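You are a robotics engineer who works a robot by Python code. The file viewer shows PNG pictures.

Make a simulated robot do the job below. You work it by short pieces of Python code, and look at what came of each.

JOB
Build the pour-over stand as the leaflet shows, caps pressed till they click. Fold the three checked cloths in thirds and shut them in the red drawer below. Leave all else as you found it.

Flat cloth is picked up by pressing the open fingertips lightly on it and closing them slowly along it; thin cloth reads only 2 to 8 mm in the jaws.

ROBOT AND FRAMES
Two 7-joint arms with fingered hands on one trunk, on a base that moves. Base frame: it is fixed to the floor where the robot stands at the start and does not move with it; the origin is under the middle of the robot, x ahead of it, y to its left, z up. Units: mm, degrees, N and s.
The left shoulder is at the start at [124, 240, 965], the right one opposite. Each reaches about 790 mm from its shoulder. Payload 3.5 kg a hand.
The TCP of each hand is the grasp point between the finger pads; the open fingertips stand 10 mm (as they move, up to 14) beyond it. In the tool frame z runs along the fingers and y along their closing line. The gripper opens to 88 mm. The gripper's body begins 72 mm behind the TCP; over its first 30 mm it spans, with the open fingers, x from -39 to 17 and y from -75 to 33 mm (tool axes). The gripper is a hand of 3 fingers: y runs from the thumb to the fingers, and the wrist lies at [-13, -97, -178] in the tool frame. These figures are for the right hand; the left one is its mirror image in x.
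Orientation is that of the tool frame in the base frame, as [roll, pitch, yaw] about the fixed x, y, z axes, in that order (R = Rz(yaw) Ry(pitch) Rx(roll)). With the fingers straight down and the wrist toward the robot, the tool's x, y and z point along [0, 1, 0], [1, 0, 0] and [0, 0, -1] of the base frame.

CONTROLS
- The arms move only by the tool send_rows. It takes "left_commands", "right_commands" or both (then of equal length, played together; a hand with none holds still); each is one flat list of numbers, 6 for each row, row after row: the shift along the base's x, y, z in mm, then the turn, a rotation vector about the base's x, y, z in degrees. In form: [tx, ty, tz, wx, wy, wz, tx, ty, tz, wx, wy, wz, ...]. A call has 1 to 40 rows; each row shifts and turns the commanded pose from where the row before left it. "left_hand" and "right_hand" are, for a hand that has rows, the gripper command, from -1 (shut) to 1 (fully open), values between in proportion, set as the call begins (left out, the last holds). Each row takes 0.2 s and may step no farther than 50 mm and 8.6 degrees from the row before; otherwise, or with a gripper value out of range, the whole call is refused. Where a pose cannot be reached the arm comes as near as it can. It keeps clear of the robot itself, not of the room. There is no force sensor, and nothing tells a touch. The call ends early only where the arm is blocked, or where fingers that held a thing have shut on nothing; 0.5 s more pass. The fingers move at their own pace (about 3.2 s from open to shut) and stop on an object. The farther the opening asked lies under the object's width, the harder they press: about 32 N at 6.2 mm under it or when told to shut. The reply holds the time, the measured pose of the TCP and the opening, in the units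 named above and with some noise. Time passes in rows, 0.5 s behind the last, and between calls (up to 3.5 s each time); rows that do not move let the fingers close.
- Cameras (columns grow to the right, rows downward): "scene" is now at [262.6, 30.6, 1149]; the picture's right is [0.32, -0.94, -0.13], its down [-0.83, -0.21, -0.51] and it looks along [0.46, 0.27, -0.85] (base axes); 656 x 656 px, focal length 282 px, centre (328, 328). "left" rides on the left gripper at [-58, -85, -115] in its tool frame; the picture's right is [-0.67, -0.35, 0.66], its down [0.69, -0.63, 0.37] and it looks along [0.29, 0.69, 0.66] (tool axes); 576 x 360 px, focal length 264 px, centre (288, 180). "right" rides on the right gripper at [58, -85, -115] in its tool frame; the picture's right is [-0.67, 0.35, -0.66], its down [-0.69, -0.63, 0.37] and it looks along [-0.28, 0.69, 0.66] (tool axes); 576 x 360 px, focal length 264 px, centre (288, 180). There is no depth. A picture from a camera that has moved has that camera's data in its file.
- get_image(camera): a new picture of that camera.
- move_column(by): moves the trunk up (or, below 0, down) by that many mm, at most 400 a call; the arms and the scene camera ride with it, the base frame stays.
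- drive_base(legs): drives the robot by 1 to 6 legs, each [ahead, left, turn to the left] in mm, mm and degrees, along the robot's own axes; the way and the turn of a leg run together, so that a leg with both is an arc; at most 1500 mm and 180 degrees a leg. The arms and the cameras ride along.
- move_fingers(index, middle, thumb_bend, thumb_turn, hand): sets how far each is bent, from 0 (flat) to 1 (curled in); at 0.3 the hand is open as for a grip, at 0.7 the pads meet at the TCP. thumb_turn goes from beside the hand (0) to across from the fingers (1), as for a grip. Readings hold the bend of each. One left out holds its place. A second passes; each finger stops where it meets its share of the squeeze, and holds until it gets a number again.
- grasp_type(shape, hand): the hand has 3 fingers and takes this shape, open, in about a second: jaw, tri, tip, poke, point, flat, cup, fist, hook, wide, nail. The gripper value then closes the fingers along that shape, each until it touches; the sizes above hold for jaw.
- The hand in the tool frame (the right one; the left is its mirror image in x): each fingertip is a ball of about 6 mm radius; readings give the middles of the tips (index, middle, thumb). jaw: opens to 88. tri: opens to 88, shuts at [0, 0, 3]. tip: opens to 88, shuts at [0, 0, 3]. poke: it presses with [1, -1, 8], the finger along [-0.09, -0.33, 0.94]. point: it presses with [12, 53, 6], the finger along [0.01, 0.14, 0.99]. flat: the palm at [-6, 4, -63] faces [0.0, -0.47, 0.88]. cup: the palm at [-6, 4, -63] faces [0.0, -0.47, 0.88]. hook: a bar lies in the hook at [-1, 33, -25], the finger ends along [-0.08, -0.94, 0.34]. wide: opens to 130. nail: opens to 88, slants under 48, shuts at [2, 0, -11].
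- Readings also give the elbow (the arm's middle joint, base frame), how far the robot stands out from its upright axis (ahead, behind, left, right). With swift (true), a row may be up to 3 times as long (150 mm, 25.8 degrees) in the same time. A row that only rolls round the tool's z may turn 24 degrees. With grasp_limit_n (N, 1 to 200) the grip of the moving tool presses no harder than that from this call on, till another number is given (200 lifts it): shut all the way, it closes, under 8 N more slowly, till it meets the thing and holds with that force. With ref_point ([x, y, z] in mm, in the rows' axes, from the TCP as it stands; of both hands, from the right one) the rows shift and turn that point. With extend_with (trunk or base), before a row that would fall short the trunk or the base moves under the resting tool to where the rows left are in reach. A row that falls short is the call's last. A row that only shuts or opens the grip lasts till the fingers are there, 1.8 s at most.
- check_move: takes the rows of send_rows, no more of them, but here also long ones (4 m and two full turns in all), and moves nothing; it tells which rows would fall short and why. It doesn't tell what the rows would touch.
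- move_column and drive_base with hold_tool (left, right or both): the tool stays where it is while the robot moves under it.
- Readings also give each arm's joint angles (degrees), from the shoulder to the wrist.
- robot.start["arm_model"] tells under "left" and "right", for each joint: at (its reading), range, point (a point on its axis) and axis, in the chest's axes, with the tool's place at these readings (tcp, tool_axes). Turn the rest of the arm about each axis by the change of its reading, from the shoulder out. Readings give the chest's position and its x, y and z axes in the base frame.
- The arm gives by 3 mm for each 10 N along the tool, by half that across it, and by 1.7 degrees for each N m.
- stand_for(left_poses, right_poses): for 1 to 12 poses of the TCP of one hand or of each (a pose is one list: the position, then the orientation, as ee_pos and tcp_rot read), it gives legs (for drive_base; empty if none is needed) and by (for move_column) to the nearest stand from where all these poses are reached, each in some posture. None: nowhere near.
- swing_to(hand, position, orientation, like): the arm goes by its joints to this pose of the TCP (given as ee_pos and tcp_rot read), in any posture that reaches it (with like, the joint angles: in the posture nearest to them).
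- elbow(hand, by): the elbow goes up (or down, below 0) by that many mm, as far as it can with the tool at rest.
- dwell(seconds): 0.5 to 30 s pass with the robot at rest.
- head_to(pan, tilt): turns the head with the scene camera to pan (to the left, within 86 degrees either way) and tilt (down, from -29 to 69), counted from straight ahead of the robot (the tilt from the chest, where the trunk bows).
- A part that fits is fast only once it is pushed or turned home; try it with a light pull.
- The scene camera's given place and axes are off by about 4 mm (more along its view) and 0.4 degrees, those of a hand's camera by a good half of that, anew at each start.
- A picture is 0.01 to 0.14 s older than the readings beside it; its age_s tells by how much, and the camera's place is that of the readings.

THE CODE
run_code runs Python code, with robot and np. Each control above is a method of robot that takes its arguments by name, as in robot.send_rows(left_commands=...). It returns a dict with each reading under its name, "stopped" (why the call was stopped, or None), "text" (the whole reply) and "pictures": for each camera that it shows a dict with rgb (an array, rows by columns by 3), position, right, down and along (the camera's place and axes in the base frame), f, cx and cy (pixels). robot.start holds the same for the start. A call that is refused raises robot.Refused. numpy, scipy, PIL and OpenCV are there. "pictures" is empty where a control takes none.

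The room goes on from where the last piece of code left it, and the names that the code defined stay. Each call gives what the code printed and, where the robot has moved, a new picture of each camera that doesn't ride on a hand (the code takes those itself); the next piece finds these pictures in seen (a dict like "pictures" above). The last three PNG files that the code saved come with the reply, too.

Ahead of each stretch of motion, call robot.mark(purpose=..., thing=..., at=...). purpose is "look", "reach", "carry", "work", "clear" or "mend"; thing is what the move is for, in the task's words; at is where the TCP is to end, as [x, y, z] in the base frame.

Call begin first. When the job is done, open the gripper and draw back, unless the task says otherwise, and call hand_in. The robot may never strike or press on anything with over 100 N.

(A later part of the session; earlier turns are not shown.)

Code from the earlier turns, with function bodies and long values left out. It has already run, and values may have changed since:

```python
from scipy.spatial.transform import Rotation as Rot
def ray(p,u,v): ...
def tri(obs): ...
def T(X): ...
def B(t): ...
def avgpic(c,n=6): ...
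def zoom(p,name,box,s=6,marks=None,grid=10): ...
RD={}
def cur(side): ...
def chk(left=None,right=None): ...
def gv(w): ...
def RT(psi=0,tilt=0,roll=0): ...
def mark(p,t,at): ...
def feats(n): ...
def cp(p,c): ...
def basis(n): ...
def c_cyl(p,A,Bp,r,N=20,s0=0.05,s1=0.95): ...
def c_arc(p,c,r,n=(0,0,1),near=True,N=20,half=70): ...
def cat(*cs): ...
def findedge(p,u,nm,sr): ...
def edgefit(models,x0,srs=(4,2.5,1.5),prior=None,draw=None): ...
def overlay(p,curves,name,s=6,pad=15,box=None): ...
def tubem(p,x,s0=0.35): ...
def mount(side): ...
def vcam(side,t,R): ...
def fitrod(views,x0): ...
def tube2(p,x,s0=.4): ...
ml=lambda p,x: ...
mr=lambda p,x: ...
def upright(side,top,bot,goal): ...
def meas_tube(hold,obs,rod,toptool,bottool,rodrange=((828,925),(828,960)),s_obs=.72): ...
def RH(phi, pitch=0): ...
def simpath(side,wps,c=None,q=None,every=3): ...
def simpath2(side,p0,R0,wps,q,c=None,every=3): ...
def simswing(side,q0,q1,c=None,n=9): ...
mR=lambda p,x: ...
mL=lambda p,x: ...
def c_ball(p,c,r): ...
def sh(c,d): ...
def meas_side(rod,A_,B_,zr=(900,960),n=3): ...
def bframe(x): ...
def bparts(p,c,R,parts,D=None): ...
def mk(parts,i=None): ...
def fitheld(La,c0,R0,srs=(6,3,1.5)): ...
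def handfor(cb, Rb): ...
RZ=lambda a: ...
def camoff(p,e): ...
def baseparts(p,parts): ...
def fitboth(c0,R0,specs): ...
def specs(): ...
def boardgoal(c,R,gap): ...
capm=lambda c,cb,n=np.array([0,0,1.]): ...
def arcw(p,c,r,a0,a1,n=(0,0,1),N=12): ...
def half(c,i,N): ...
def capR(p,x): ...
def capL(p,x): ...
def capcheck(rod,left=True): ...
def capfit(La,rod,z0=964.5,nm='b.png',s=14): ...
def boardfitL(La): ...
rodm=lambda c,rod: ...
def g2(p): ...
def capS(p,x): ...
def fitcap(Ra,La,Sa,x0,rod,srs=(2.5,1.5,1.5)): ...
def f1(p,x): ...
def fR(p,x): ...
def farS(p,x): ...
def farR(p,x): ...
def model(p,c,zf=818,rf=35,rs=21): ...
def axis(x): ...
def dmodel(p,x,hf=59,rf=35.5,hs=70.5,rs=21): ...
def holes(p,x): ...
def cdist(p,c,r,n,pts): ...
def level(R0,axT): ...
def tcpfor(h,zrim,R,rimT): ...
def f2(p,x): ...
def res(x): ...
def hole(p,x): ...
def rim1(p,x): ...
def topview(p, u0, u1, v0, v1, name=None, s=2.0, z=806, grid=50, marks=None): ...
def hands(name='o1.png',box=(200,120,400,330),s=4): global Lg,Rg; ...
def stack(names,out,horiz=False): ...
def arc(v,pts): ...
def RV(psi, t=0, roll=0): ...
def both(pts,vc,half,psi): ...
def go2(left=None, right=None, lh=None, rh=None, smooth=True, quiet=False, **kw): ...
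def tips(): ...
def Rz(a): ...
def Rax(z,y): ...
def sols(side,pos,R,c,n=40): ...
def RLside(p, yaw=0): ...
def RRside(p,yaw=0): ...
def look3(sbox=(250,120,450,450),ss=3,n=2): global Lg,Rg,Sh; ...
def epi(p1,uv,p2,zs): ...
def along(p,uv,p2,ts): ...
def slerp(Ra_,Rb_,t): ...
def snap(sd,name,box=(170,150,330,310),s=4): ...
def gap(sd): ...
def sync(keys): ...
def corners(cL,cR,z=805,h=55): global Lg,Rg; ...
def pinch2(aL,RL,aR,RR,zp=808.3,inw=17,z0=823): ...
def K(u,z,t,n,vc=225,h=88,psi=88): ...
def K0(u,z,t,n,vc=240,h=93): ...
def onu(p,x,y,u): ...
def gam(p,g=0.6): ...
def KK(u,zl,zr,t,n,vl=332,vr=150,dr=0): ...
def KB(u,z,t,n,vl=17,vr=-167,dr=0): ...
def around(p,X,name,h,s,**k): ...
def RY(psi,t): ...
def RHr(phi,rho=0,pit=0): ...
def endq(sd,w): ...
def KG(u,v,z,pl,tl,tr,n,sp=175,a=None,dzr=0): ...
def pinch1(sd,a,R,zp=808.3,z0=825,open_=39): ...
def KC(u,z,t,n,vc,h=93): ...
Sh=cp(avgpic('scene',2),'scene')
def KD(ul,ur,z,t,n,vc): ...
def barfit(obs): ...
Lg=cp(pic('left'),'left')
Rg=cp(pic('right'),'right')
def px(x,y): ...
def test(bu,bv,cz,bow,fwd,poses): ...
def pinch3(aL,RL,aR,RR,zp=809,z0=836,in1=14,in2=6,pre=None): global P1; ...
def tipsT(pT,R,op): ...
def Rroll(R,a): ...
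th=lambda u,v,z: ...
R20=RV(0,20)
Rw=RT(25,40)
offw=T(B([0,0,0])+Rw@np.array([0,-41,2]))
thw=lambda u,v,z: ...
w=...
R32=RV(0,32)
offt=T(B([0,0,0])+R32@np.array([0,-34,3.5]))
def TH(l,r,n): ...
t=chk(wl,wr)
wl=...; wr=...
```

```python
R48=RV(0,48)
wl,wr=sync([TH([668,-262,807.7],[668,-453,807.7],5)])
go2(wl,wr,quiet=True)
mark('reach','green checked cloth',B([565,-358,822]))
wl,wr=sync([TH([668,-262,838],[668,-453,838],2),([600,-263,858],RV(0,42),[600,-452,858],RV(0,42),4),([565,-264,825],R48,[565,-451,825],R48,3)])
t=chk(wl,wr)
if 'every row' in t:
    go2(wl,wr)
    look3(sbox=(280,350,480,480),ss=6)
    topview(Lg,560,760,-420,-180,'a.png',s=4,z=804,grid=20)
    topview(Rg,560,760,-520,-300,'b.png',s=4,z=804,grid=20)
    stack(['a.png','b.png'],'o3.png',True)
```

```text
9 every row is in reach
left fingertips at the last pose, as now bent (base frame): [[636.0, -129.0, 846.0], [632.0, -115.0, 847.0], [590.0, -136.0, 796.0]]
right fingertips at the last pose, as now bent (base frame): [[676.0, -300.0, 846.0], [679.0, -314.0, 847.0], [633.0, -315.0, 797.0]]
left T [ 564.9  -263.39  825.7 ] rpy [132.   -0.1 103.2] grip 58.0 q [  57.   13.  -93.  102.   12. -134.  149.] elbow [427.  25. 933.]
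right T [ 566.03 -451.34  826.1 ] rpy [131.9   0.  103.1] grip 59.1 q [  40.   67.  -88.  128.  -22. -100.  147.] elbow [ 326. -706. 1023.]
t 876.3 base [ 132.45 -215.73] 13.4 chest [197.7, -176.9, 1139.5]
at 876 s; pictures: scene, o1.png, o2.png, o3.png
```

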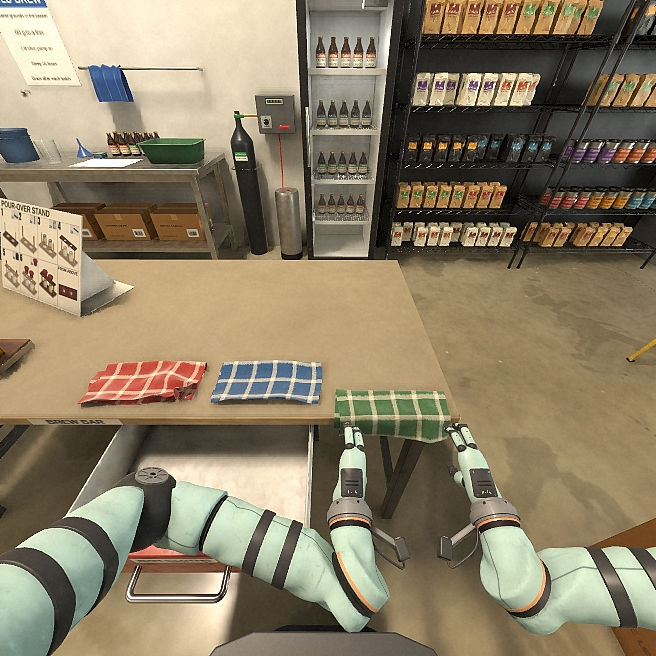

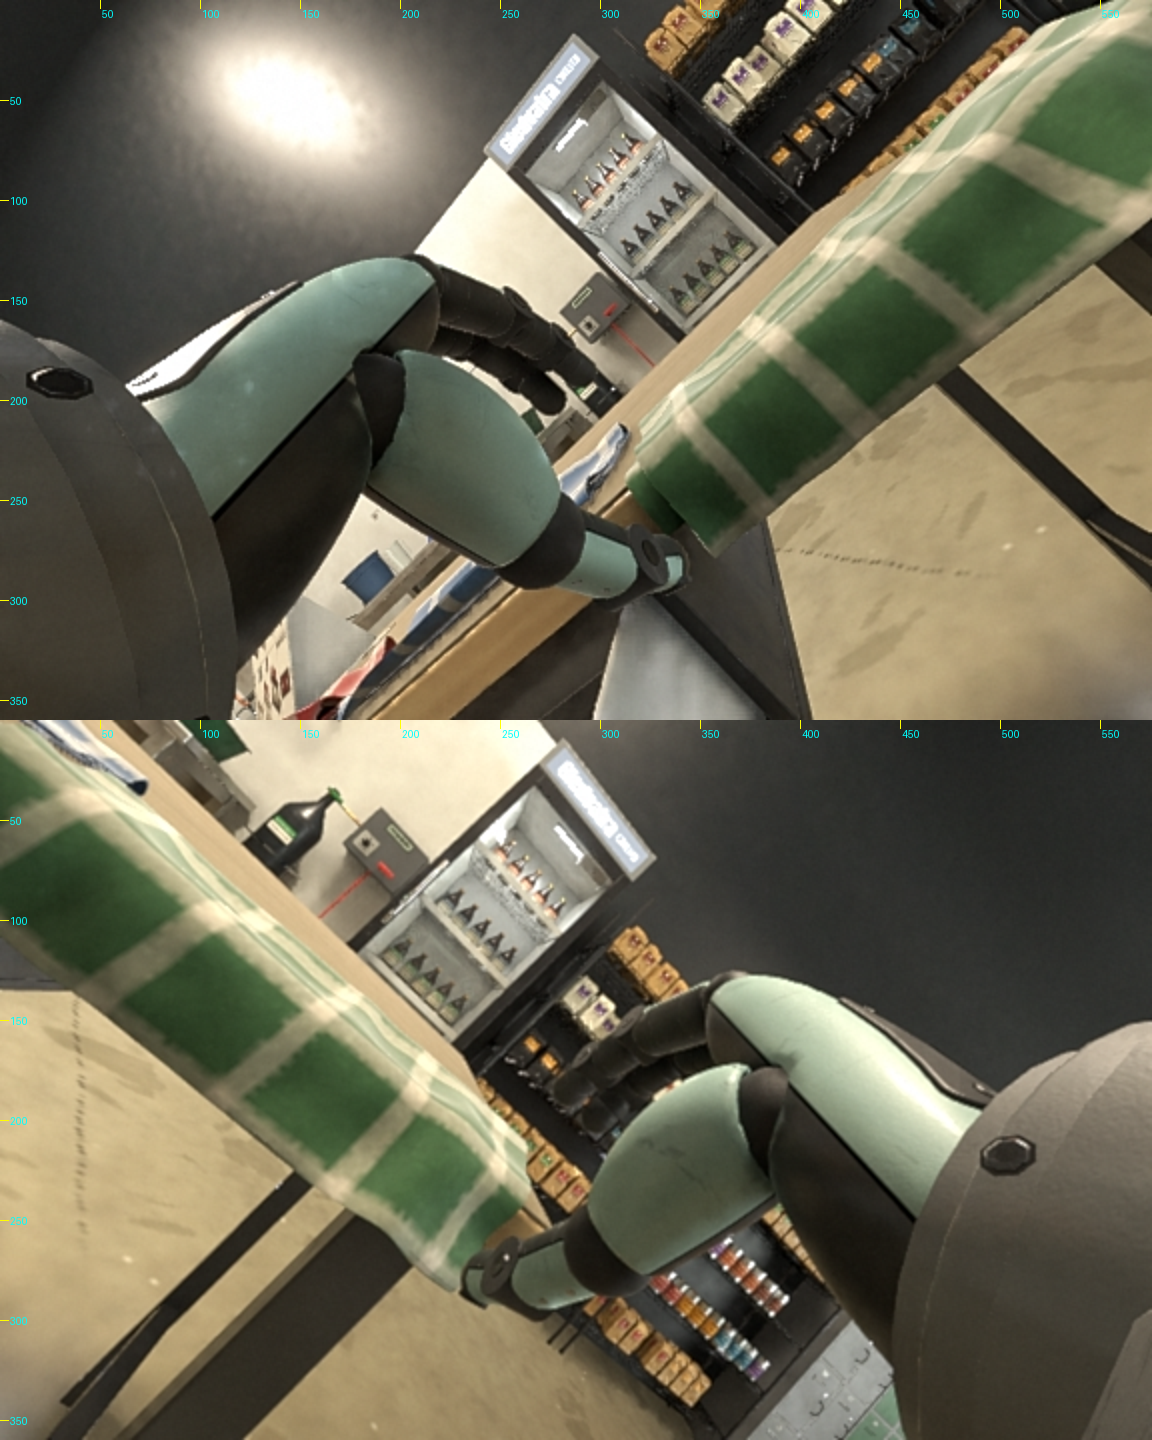

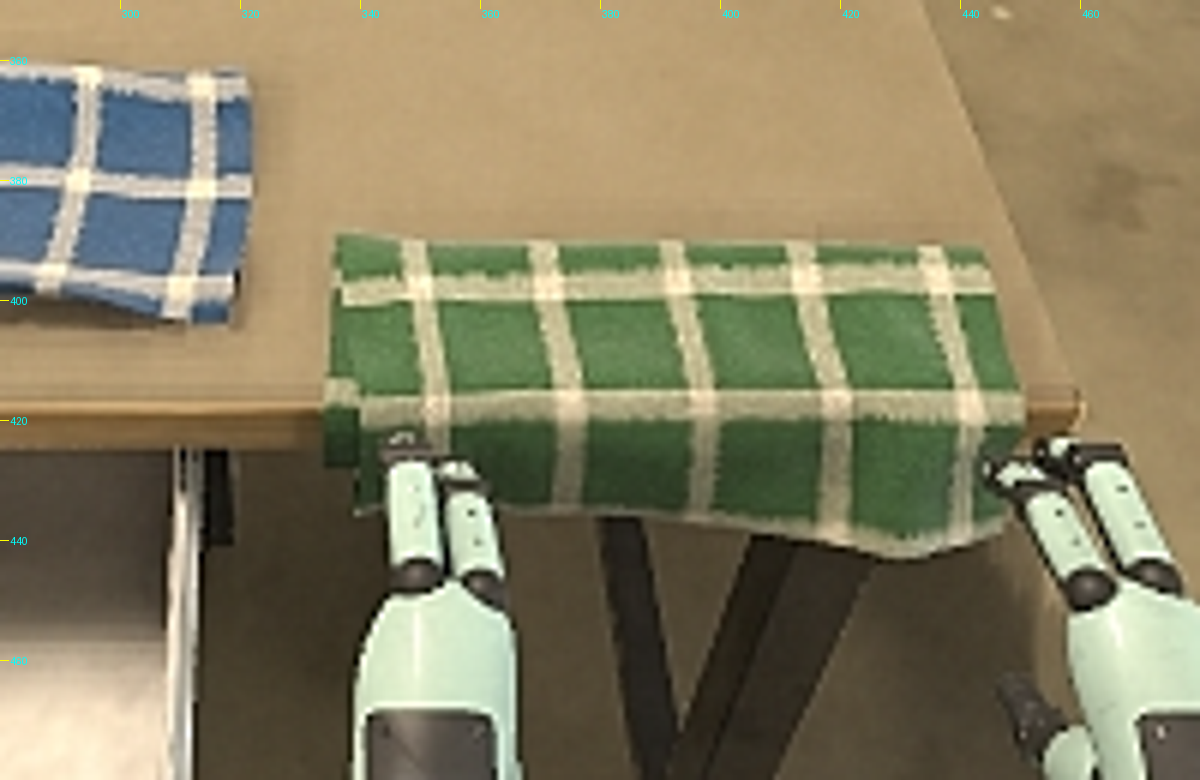

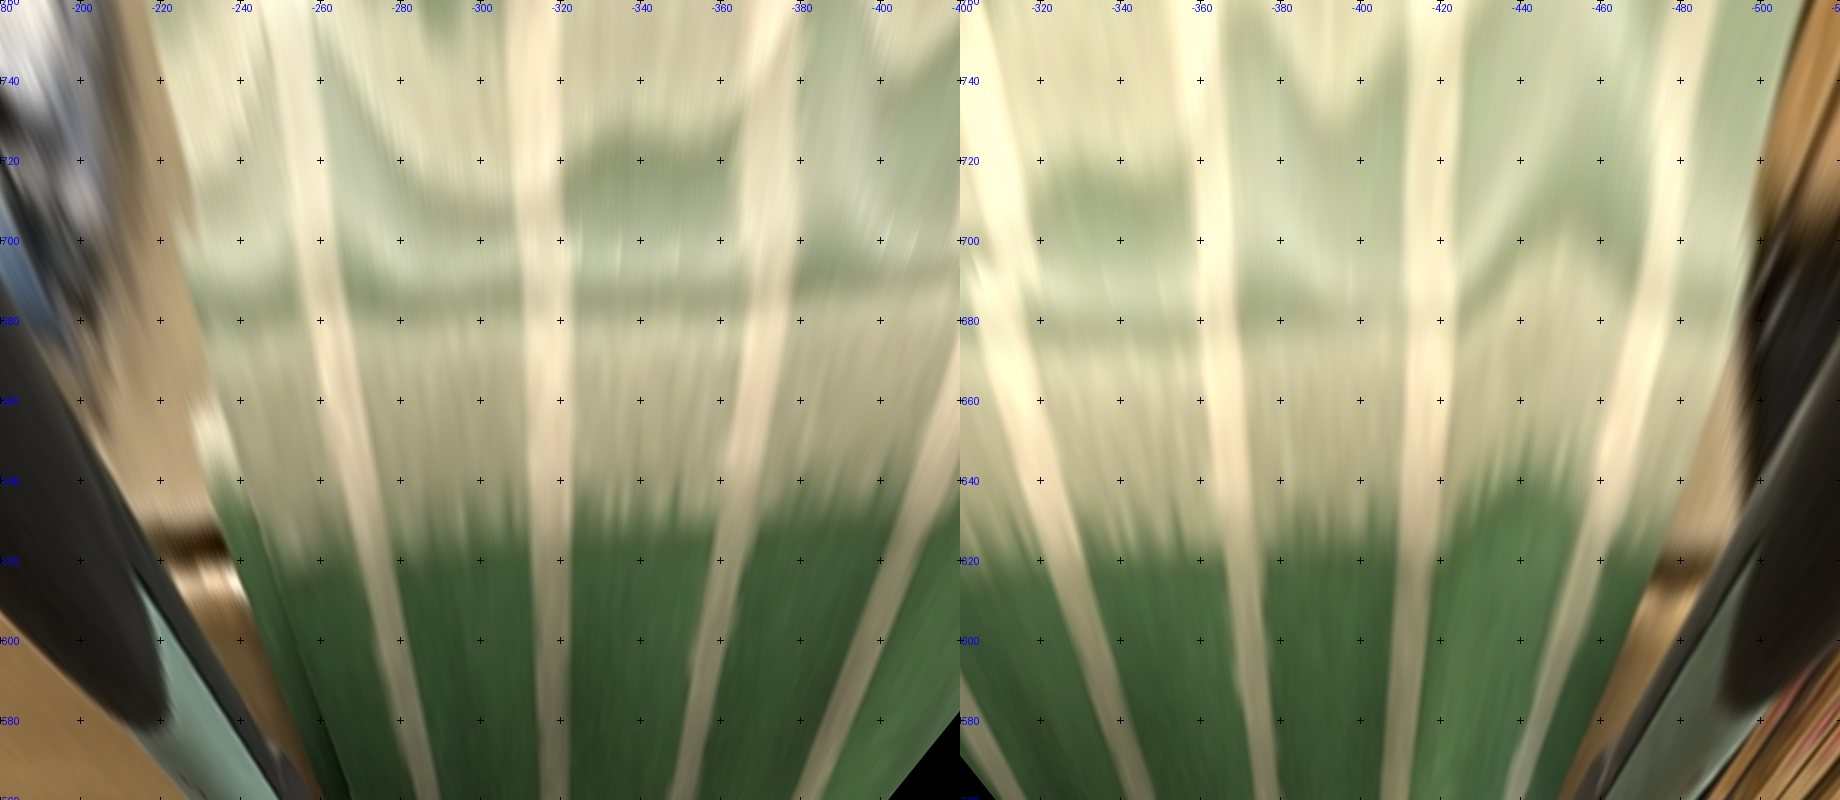

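```python
for nm,o in dict(crease_L=[(Sh,339.2,435.7),(Lg,359,278.5)],bottom_L=[(Sh,334.2,427.7),(Lg,334,266.5)],crease_R=[(Sh,440.3,440),(Rg,216,277.5)],mid=[(Sh,397,437),(Lg,480,172),(Rg,110,187)],r2=[(Sh,419.5,440.5),(Rg,166,236)]).items():
    X,e=tri(o);print(nm,T(X),e)
print(T(Lg['position']),T(Rg['position']))
zoom(Lg,'o1.png',(290,190,430,310),8,grid=10)
```

```text
crease_L [ 625.71 -242.14  759.46] [[0.3, -0.2], [-0.4, 0.8]]
bottom_L [ 634.81 -230.52  776.66] [[0.1, -0.1], [-0.1, 0.3]]
crease_R [ 614.72 -463.41  762.87] [[0.8, 0.1], [-1.8, -0.9]]
mid [ 620.99 -364.23  766.13] [[-1.7, -0.7], [10.7, -5.3], [-2.4, -4.0]]
r2 [ 612.1  -415.57  765.51] [[0.2, -0.0], [-0.5, -0.2]]
[ 421.92 -319.25  839.87] [ 419.88 -393.41  838.61]
at 876 s; pictures: o1.png
```

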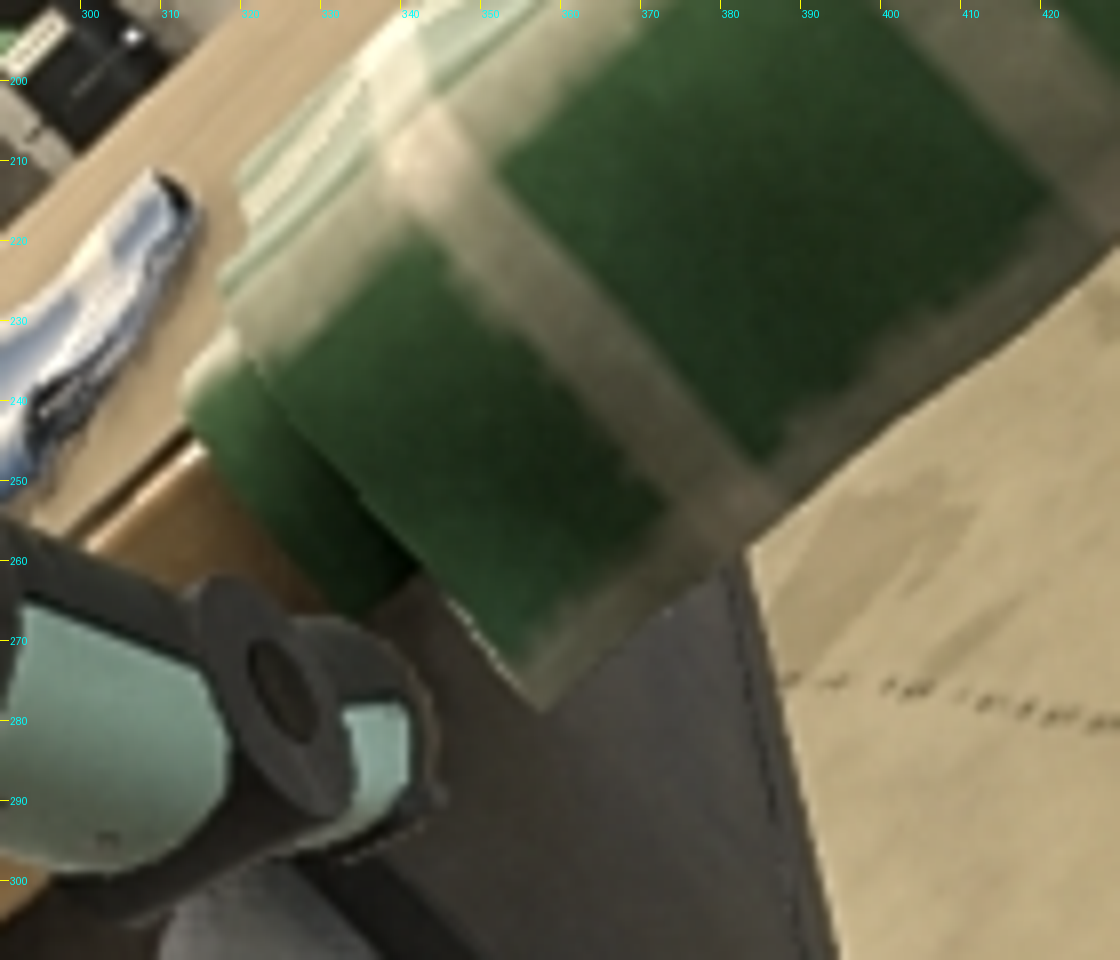

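```python
c0=np.array([-58,-85,-115.]);rr=np.array([-0.67,-0.35,0.66]);dd=np.array([0.69,-0.63,0.37]);aa=np.array([0.29,0.69,0.66])
def ontool(x,y,X=0):
    d=aa+rr*(x-288)/264+dd*(y-180)/264;return (c0+d*(X-c0[0])/d[0]).round(1)
print('open58: tip',ontool(338,282),'joint',ontool(325,277,-6),'band',ontool(278,270),'thenar',ontool(232,232),ontool(195,200))
print('closed: tip',ontool(310,232),'joint',ontool(302,226,-6),'band',ontool(274,238),'thenar',ontool(235,215),ontool(195,200))
zoom(Lg,'o1.png',(160,110,380,320),5,grid=10)
print(RD['left_bend'],RD['right_bend'])
# earlier side view of the left hand from the right camera
zoom(P1[1],'o2.png',(200,0,576,300),3,grid=20)
```

```text
open58: tip [  0.  -33.7  10.3] joint [ -6.  -37.6 -12.2] band [  0.  -33.5 -34.8] thenar [  0.  -19.6 -54.5] [  0.   -8.2 -69.3]
closed: tip [ 0.  -0.9  8.5] joint [-6.  -7.1 -9.6] band [  0.  -15.7 -29.1] thenar [  0.   -8.9 -50.2] [  0.   -8.2 -69.3]
[0.45, 0.45, 0.43, 0.99] [0.45, 0.45, 0.42, 0.99]
at 876 s; pictures: o1.png, o2.png
```

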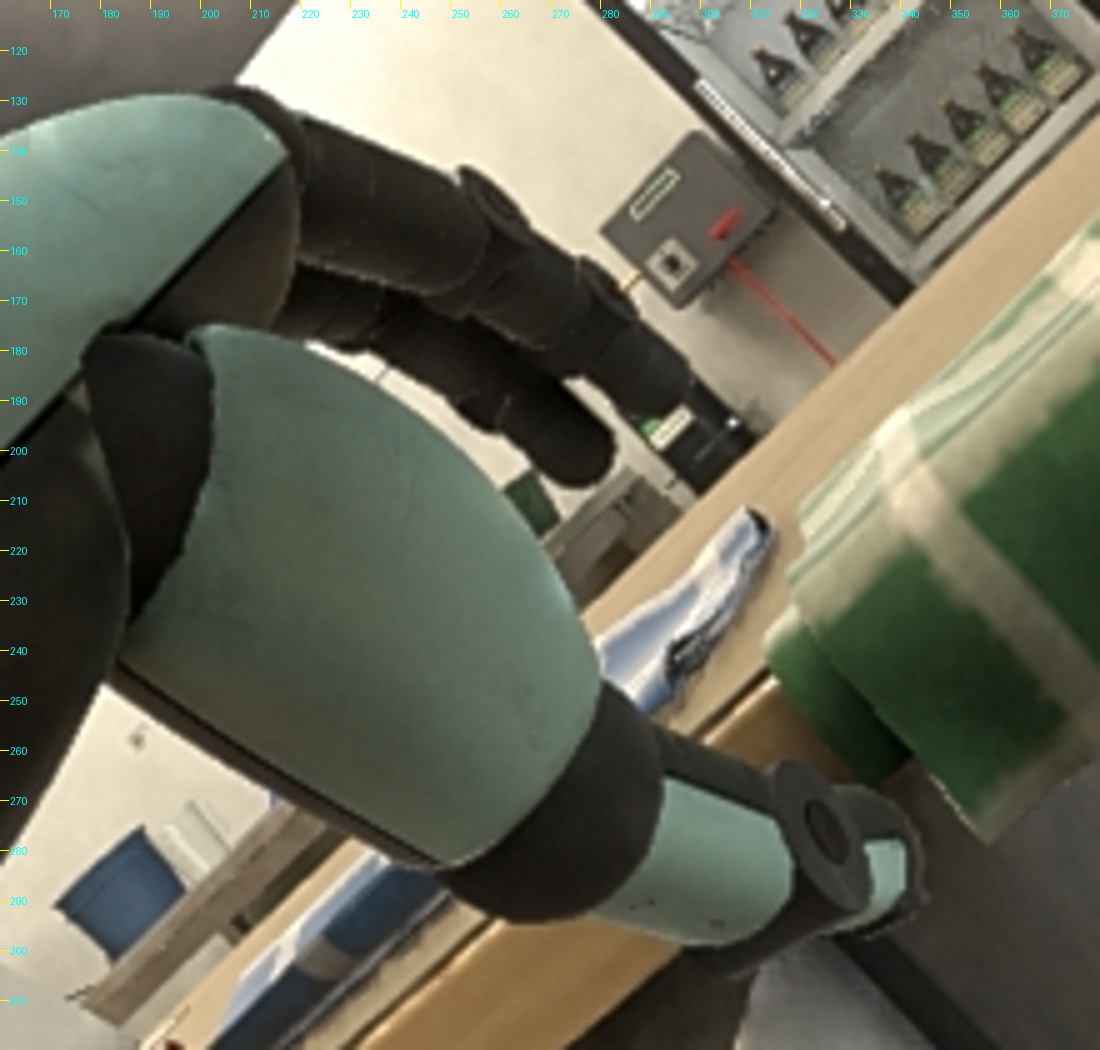

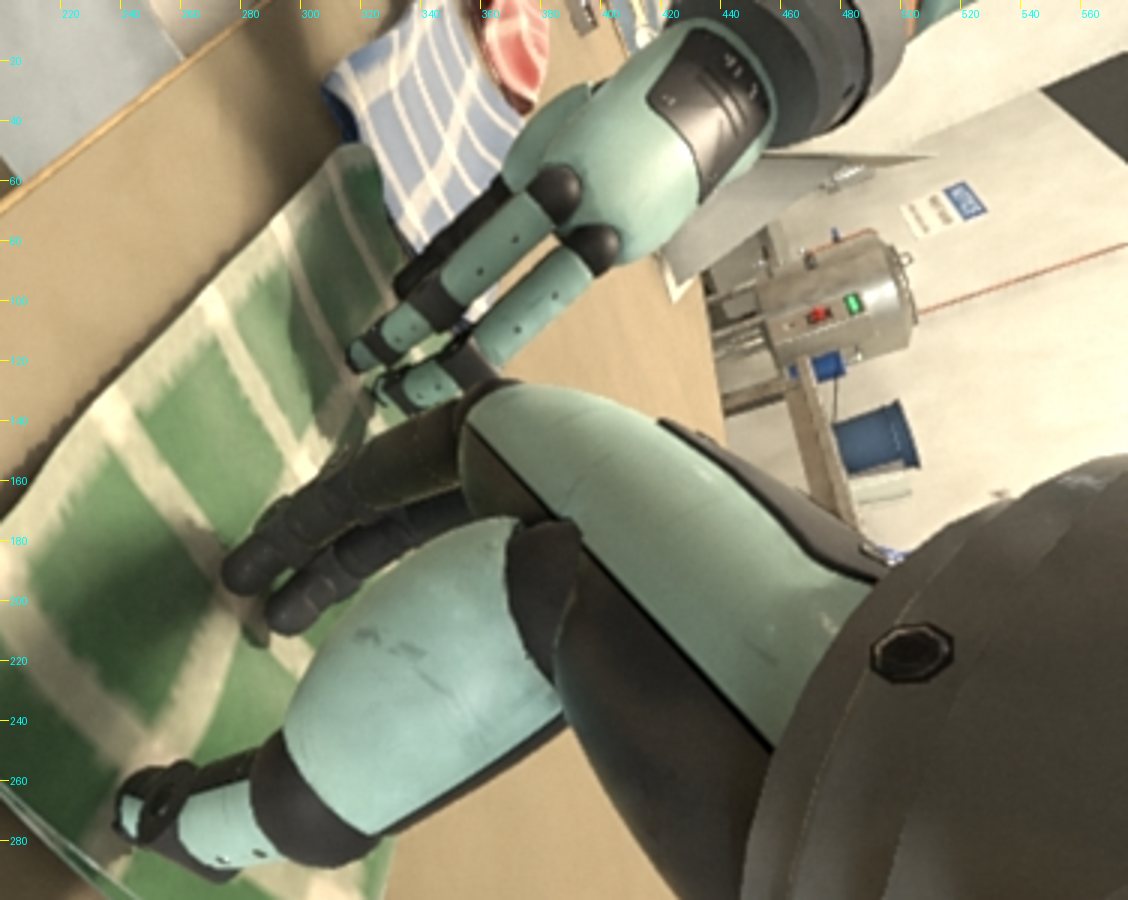

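```python
def edge_line(p1,xy1,p2,xy2):
    # line along v seen in two cameras -> (u,z)
    A=[];b=[]
    for p,xy in((p1,xy1),(p2,xy2)):
        o,d=ray(p,*xy);o2=T(o);d2=T(o+d*100)-o2
        n=np.array([d2[2],-d2[0]]);A.append(n);b.append(n@o2[[0,2]])
    return np.linalg.solve(np.array(A),np.array(b)).round(1)
Sh=cp(avgpic('scene',6),'scene');Lg=cp(avgpic('left',4),'left')
col=np.array(Sh['rgb'])[408:430,300:325].mean((1,2));print(list(zip(range(408,430),col.round(0))))
zoom(Lg,'o1.png',(180,230,330,360),8,grid=10)
def RS(sd,t,a=30): return RV(0,t)@Rot.from_euler('y',a if sd=='right' else -a,degrees=True).as_matrix()
for sd in('left','right'):
    R=RS(sd,75);sx=1 if sd=='right' else -1
    print(sd,'wrist',T(R@np.array([-13*sx,-97,-178])).round(0),'cam',T(R@np.array([58*sx,-85,-115])).round(0))
```

```text
[(408, np.float64(149.0)), (409, np.float64(151.0)), (410, np.float64(156.0)), (411, np.float64(154.0)), (412, np.float64(155.0)), (413, np.float64(156.0)), (414, np.float64(144.0)), (415, np.float64(147.0)), (416, np.float64(133.0)), (417, np.float64(165.0)), (418, np.float64(135.0)), (419, np.float64(79.0)), (420, np.float64(86.0)), (421, np.float64(86.0)), (422, np.float64(93.0)), (423, np.float64(88.0)), (424, np.float64(80.0)), (425, np.float64(45.0)), (426, np.float64(53.0)), (427, np.float64(57.0)), (428, np.float64(57.0)), (429, np.float64(57.0))]
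left wrist [-168.  100.  -55.] cam [-146.    7.  -49.]
right wrist [-168. -100.  -55.] cam [-146.   -7.  -49.]
at 876 s; pictures: o1.png
```

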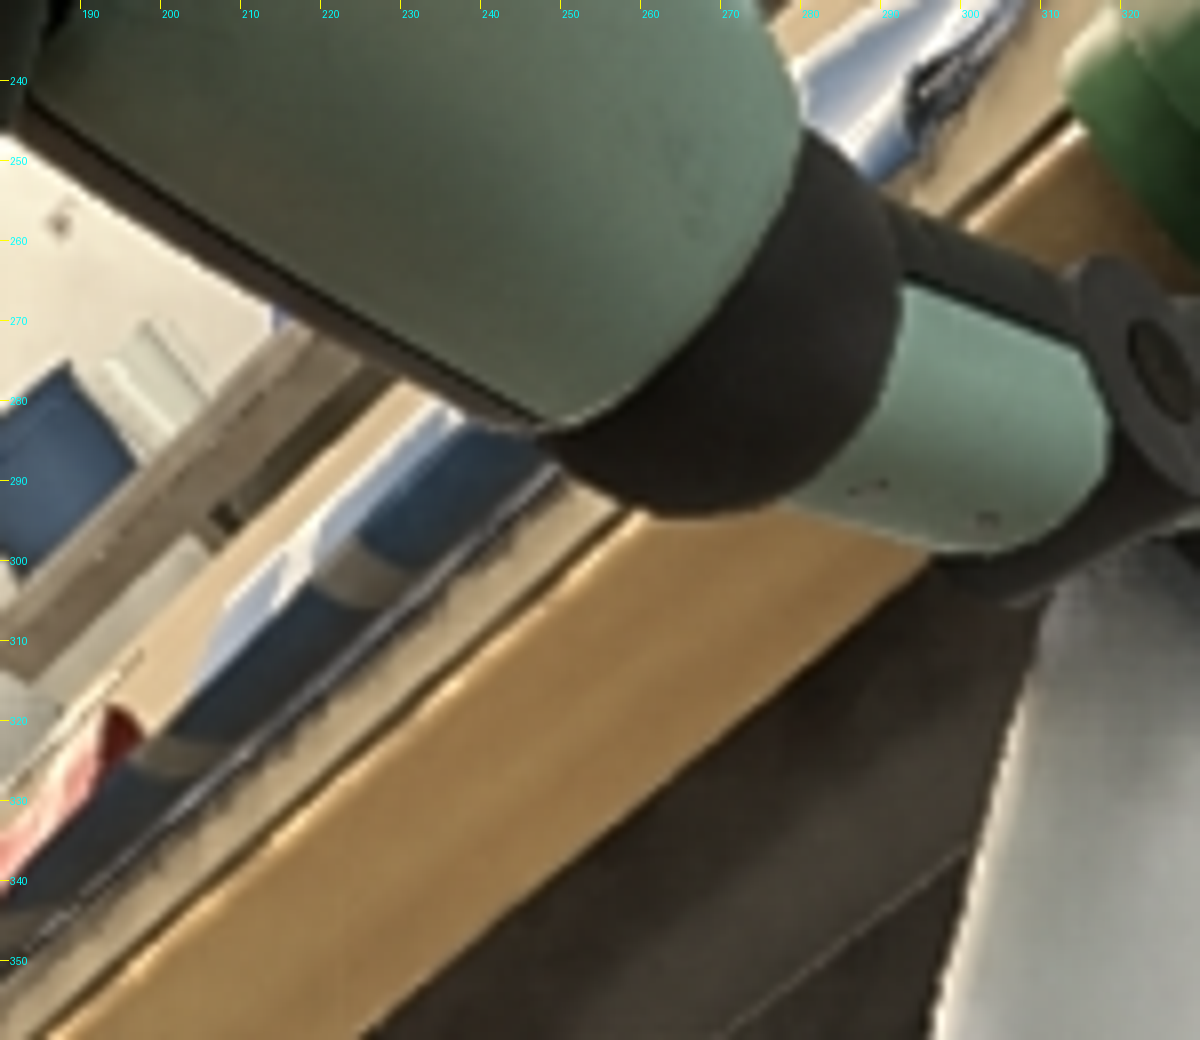

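```python
print('top of face',edge_line(Sh,(312,418.6),Lg,(260,294.5)),'dark line',edge_line(Sh,(312,416.5),Lg,(257.5,294.3)),'bottom',edge_line(Sh,(312,425.1),Lg,(295,301)))
def offtip(R,op,z=3.7): return T(R@np.array([0,-op/2-6,z]))
RA=RS('left',30);RB=RS('right',78)
oA=offtip(RA,56);oB=offtip(RB,40);print(oA,oB)
for nm,pt in dict(fing=[9,34,3],fing2=[-5,34,3],knuck=[0,-34,-35],then=[0,-20,-55],wrist=[13,-97,-178],cam=[-62,-94,-123],corner=[39,-75,-72]).items(): print(nm,(T(RA@np.array(pt,float))-oA).round(0))
wl,wr=sync([([610,-300,865],RS('left',40,15),[565,-452,828],RS('right',58,10),5),(np.array([668,-357,835])-oA,RA,[570,-452,828],RS('right',68,20),4),(np.array([668,-357,808])-oA,RA,np.array([585,-452,797])-oB,RB,4),(np.array([712,-357,808])-oA,RA,np.array([585,-452,797])-oB,RB,5),(np.array([712,-357,808])-oA,RA,np.array([630,-452,795])-oB,RB,5)])
t=chk(wl,wr)
```

```text
top of face [643.2 798.7] dark line [647.7 799.6] bottom [642.9 772.8]
[-27.84  -1.85 -19.78] [ -2.27   1.85 -26.1 ]
fing [61.  8. 31.]
fing2 [57. -4. 37.]
knuck [-17.  19.  29.]
then [-13.  29.  51.]
wrist [-130.  102.   99.]
cam [-122.   10.   92.]
corner [-59.  72.  19.]
23 every row is in reach
left fingertips at the last pose, as now bent (base frame): [[832.0, -178.0, 843.0], [832.0, -165.0, 838.0], [773.0, -187.0, 807.0]]
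right fingertips at the last pose, as now bent (base frame): [[724.0, -291.0, 853.0], [733.0, -302.0, 852.0], [713.0, -299.0, 786.0]]
at 876 s; pictures: scene
```

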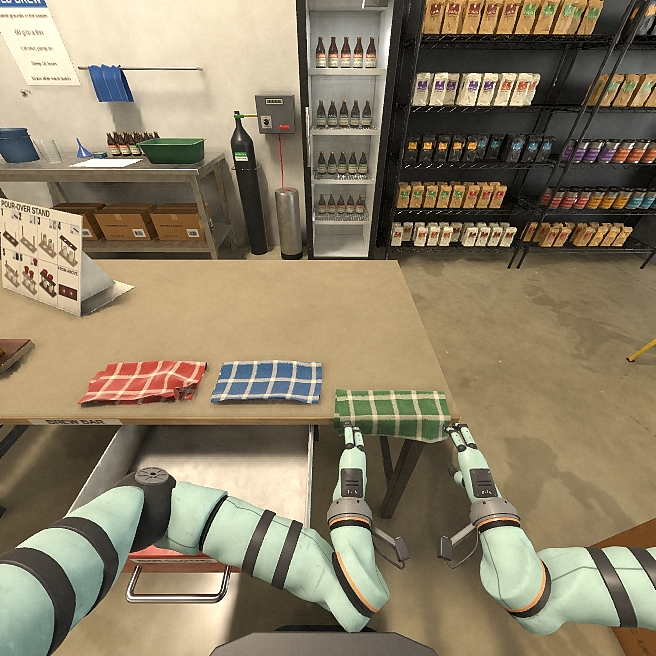

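```python
mark('reach','green checked cloth',B(np.array([631,-452,793.5])-oB))
wl,wr=sync([([615,-305,868],RS('left',40,15),[565,-452,828],RS('right',58,12),5),(np.array([670,-357,835])-oA,RA,[570,-452,826],RS('right',68,22),4),(np.array([670,-357,807.5])-oA,RA,np.array([580,-452,795])-oB,RB,4),(np.array([708,-357,807.5])-oA,RA,np.array([590,-452,790])-oB,RB,4),(np.array([708,-357,807.5])-oA,RA,np.array([631,-452,790])-oB,RB,4)])
go2(wl,wr,rh=gv(40),grasp_limit_n=12);tips()
def tippos(sd):
    p,R=cur(sd);return [T(p+R@np.array(f)).round(1) for f in RD[sd+'_fingertips']]
print(tippos('left'),tippos('right'))
look3(sbox=(280,350,480,480),ss=6)
zoom(Rg,'o3.png',(150,180,330,340),6,grid=10)
```

```text
left T [ 735.01 -354.82  829.  ] rpy [146.7  25.9  87.4] grip 57.5 q [ 77.  13. -89.  70.   3. -56. 146.] elbow [ 486.   -6. 1025.]
right T [ 633.41 -453.88  817.3 ] rpy [100.5  -6.  132.6] grip 39.6 q [  4.  14.   3.  83. -38.  56.  33.] elbow [ 194. -530.  841.]
t 883.2 base [ 132.45 -215.73] 13.4 chest [196.9, -176.9, 1139.6]
left gap 68.3 [[-4.5, 34.4, 4.4], [8.8, 33.8, 2.5], [0.2, -34.2, 3.6]]
right gap 53.5 [[5.3, 26.9, 3.6], [-8.8, 25.1, 3.5], [-0.8, -27.5, 2.1]]
[array([ 765.7, -360.8,  844.6]), array([ 767.6, -348.3,  840. ]), array([ 706.9, -356.6,  809.3])] [array([ 639.5, -447.5,  843.5]), array([ 645.9, -459.7,  840.3]), array([ 629.8, -453.5,  789.9])]
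at 883 s; pictures: scene, o1.png, o2.png, o3.png
```

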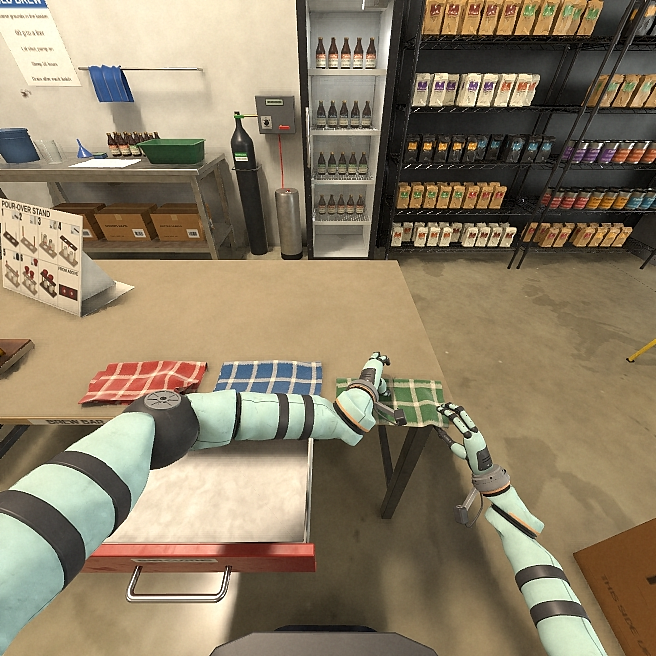

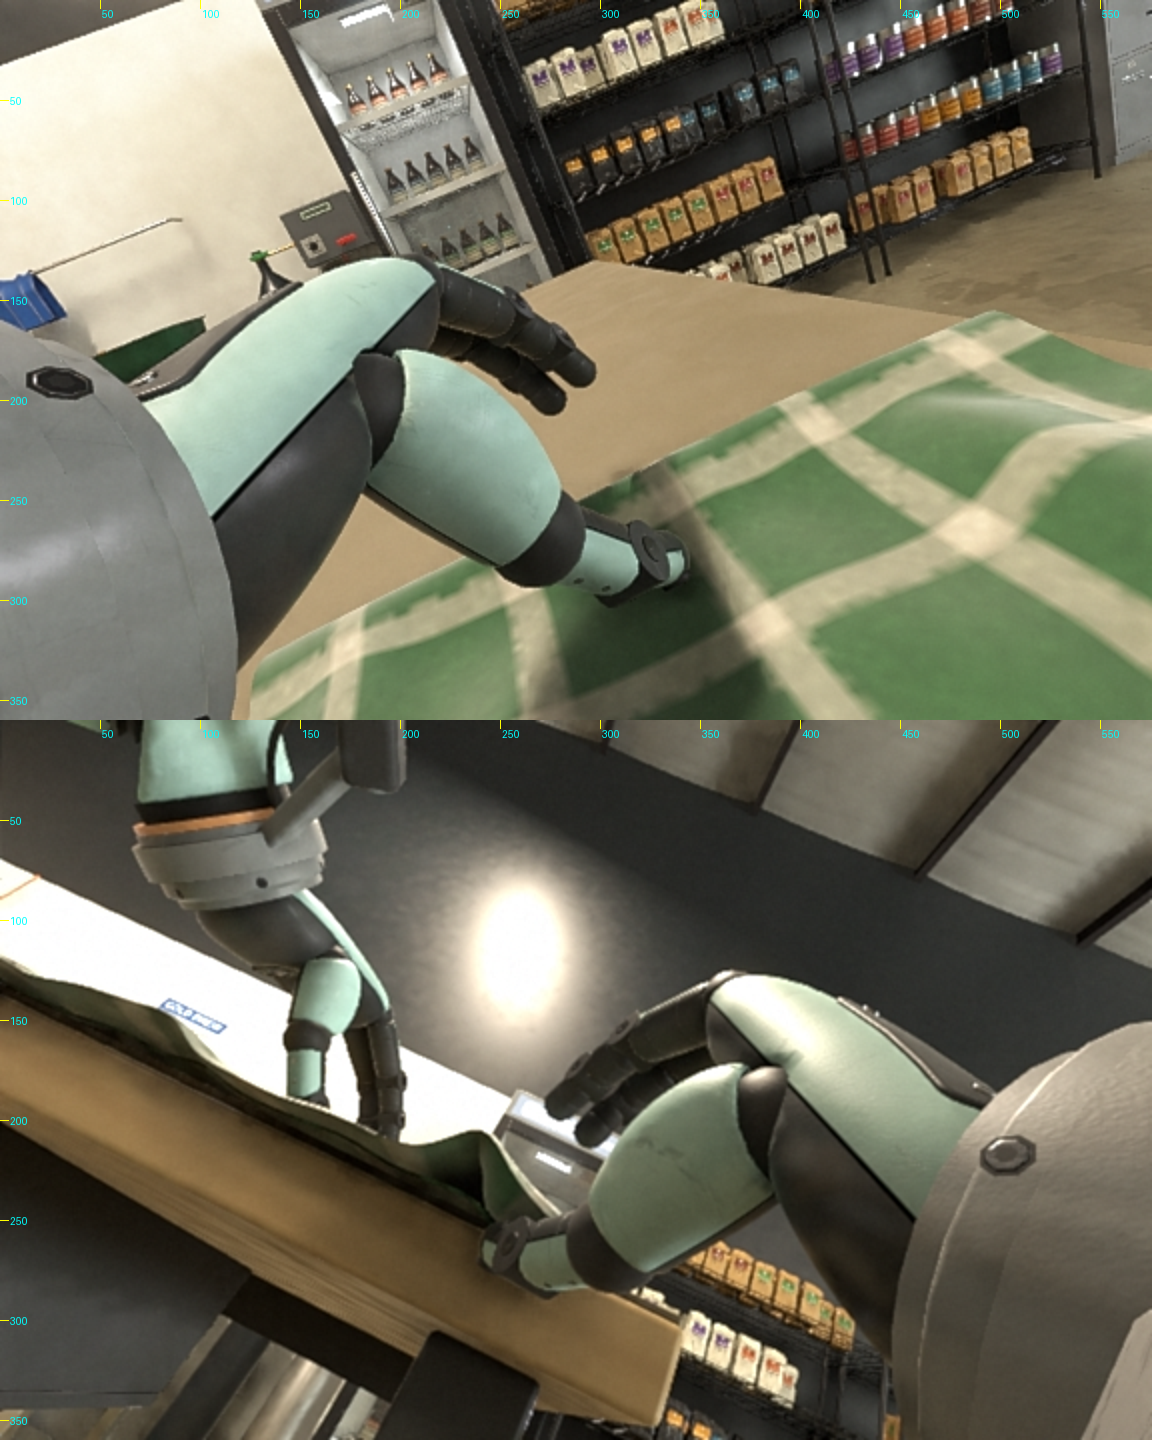

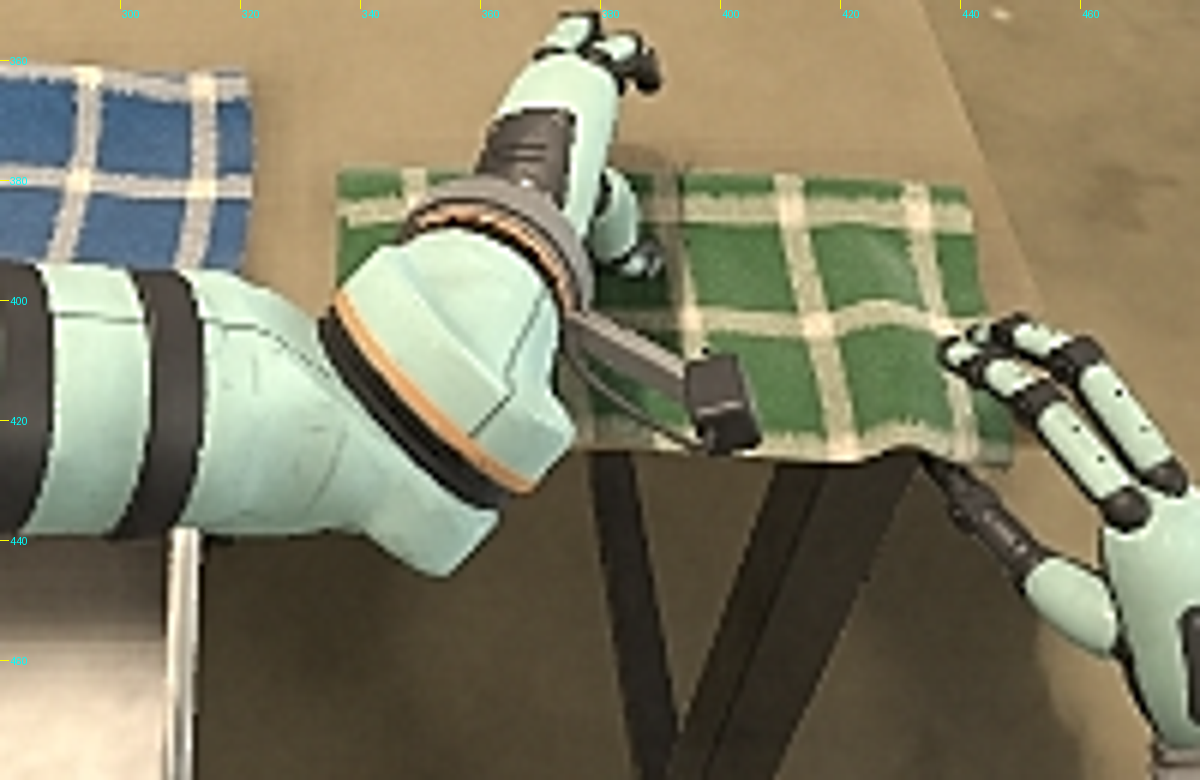

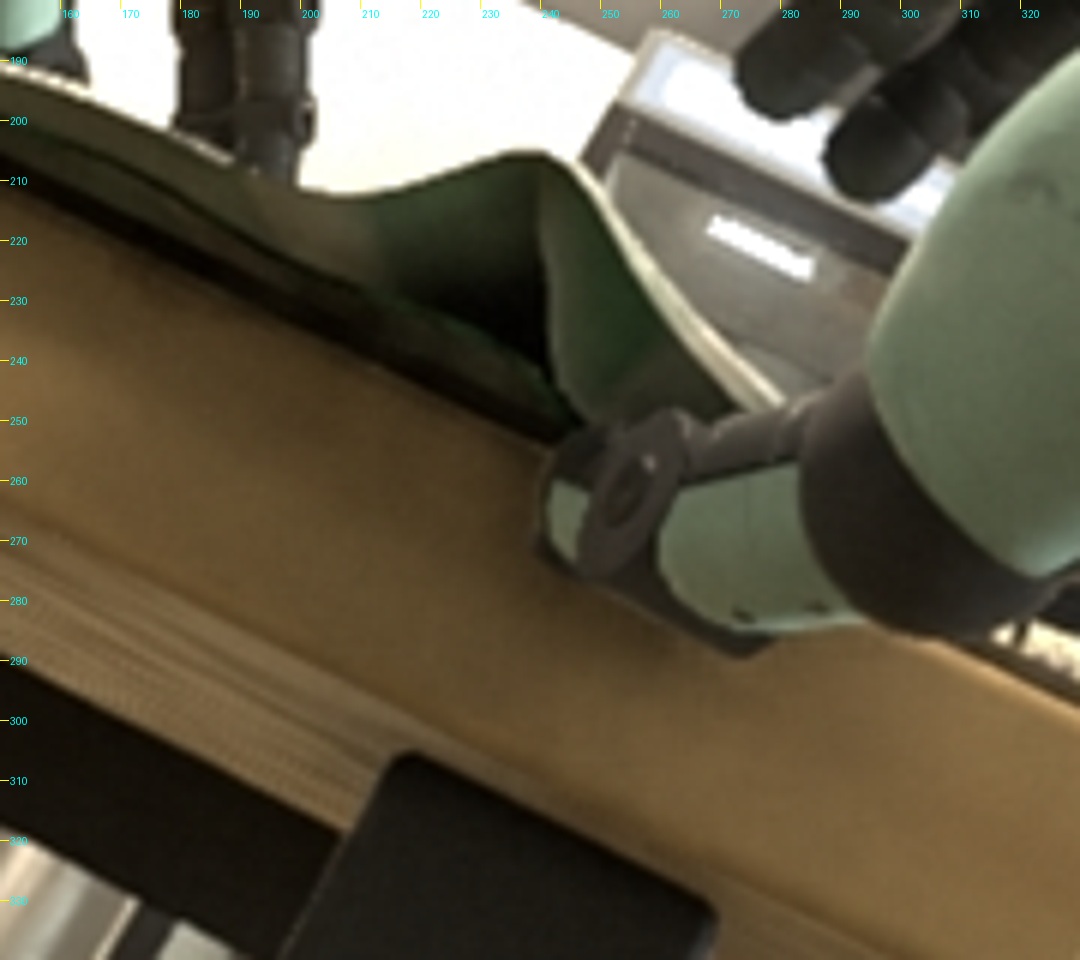

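```python
mark('carry','green checked cloth',B(np.array([686,-357,807.5])-oA))
wl,wr=sync([(np.array([708,-357,807.5])-oA,RA,np.array([636.5,-451,793])-oB,RB,2),(np.array([686,-357,807.5])-oA,RA,np.array([636.5,-451,793])-oB,RB,5)])
go2(wl,wr)
print(tippos('left'),tippos('right'))
look3(sbox=(280,350,480,480),ss=6)
zoom(Rg,'o3.png',(0,100,330,340),4,grid=20)
```

```text
left T [ 714.22 -353.68  829.5 ] rpy [146.3  25.7  87.2] grip 58.2 q [ 76.  15. -90.  76.   4. -62. 147.] elbow [ 485.    3. 1021.]
right T [ 639.13 -453.15  820.3 ] rpy [100.6  -6.1 132.7] grip 39.6 q [  4.  14.   3.  83. -38.  55.  34.] elbow [ 198. -530.  841.]
t 885.5 base [ 132.45 -215.73] 13.4 chest [197.8, -176.5, 1139.2]
[array([ 744.8, -359.7,  845.4]), array([ 746.8, -347.2,  840.7]), array([ 684.1, -354.4,  810.4])] [array([ 645.3, -446.8,  846.5]), array([ 651.7, -459. ,  843.3]), array([ 635.5, -452.8,  793. ])]
at 886 s; pictures: scene, o1.png, o2.png, o3.png
```

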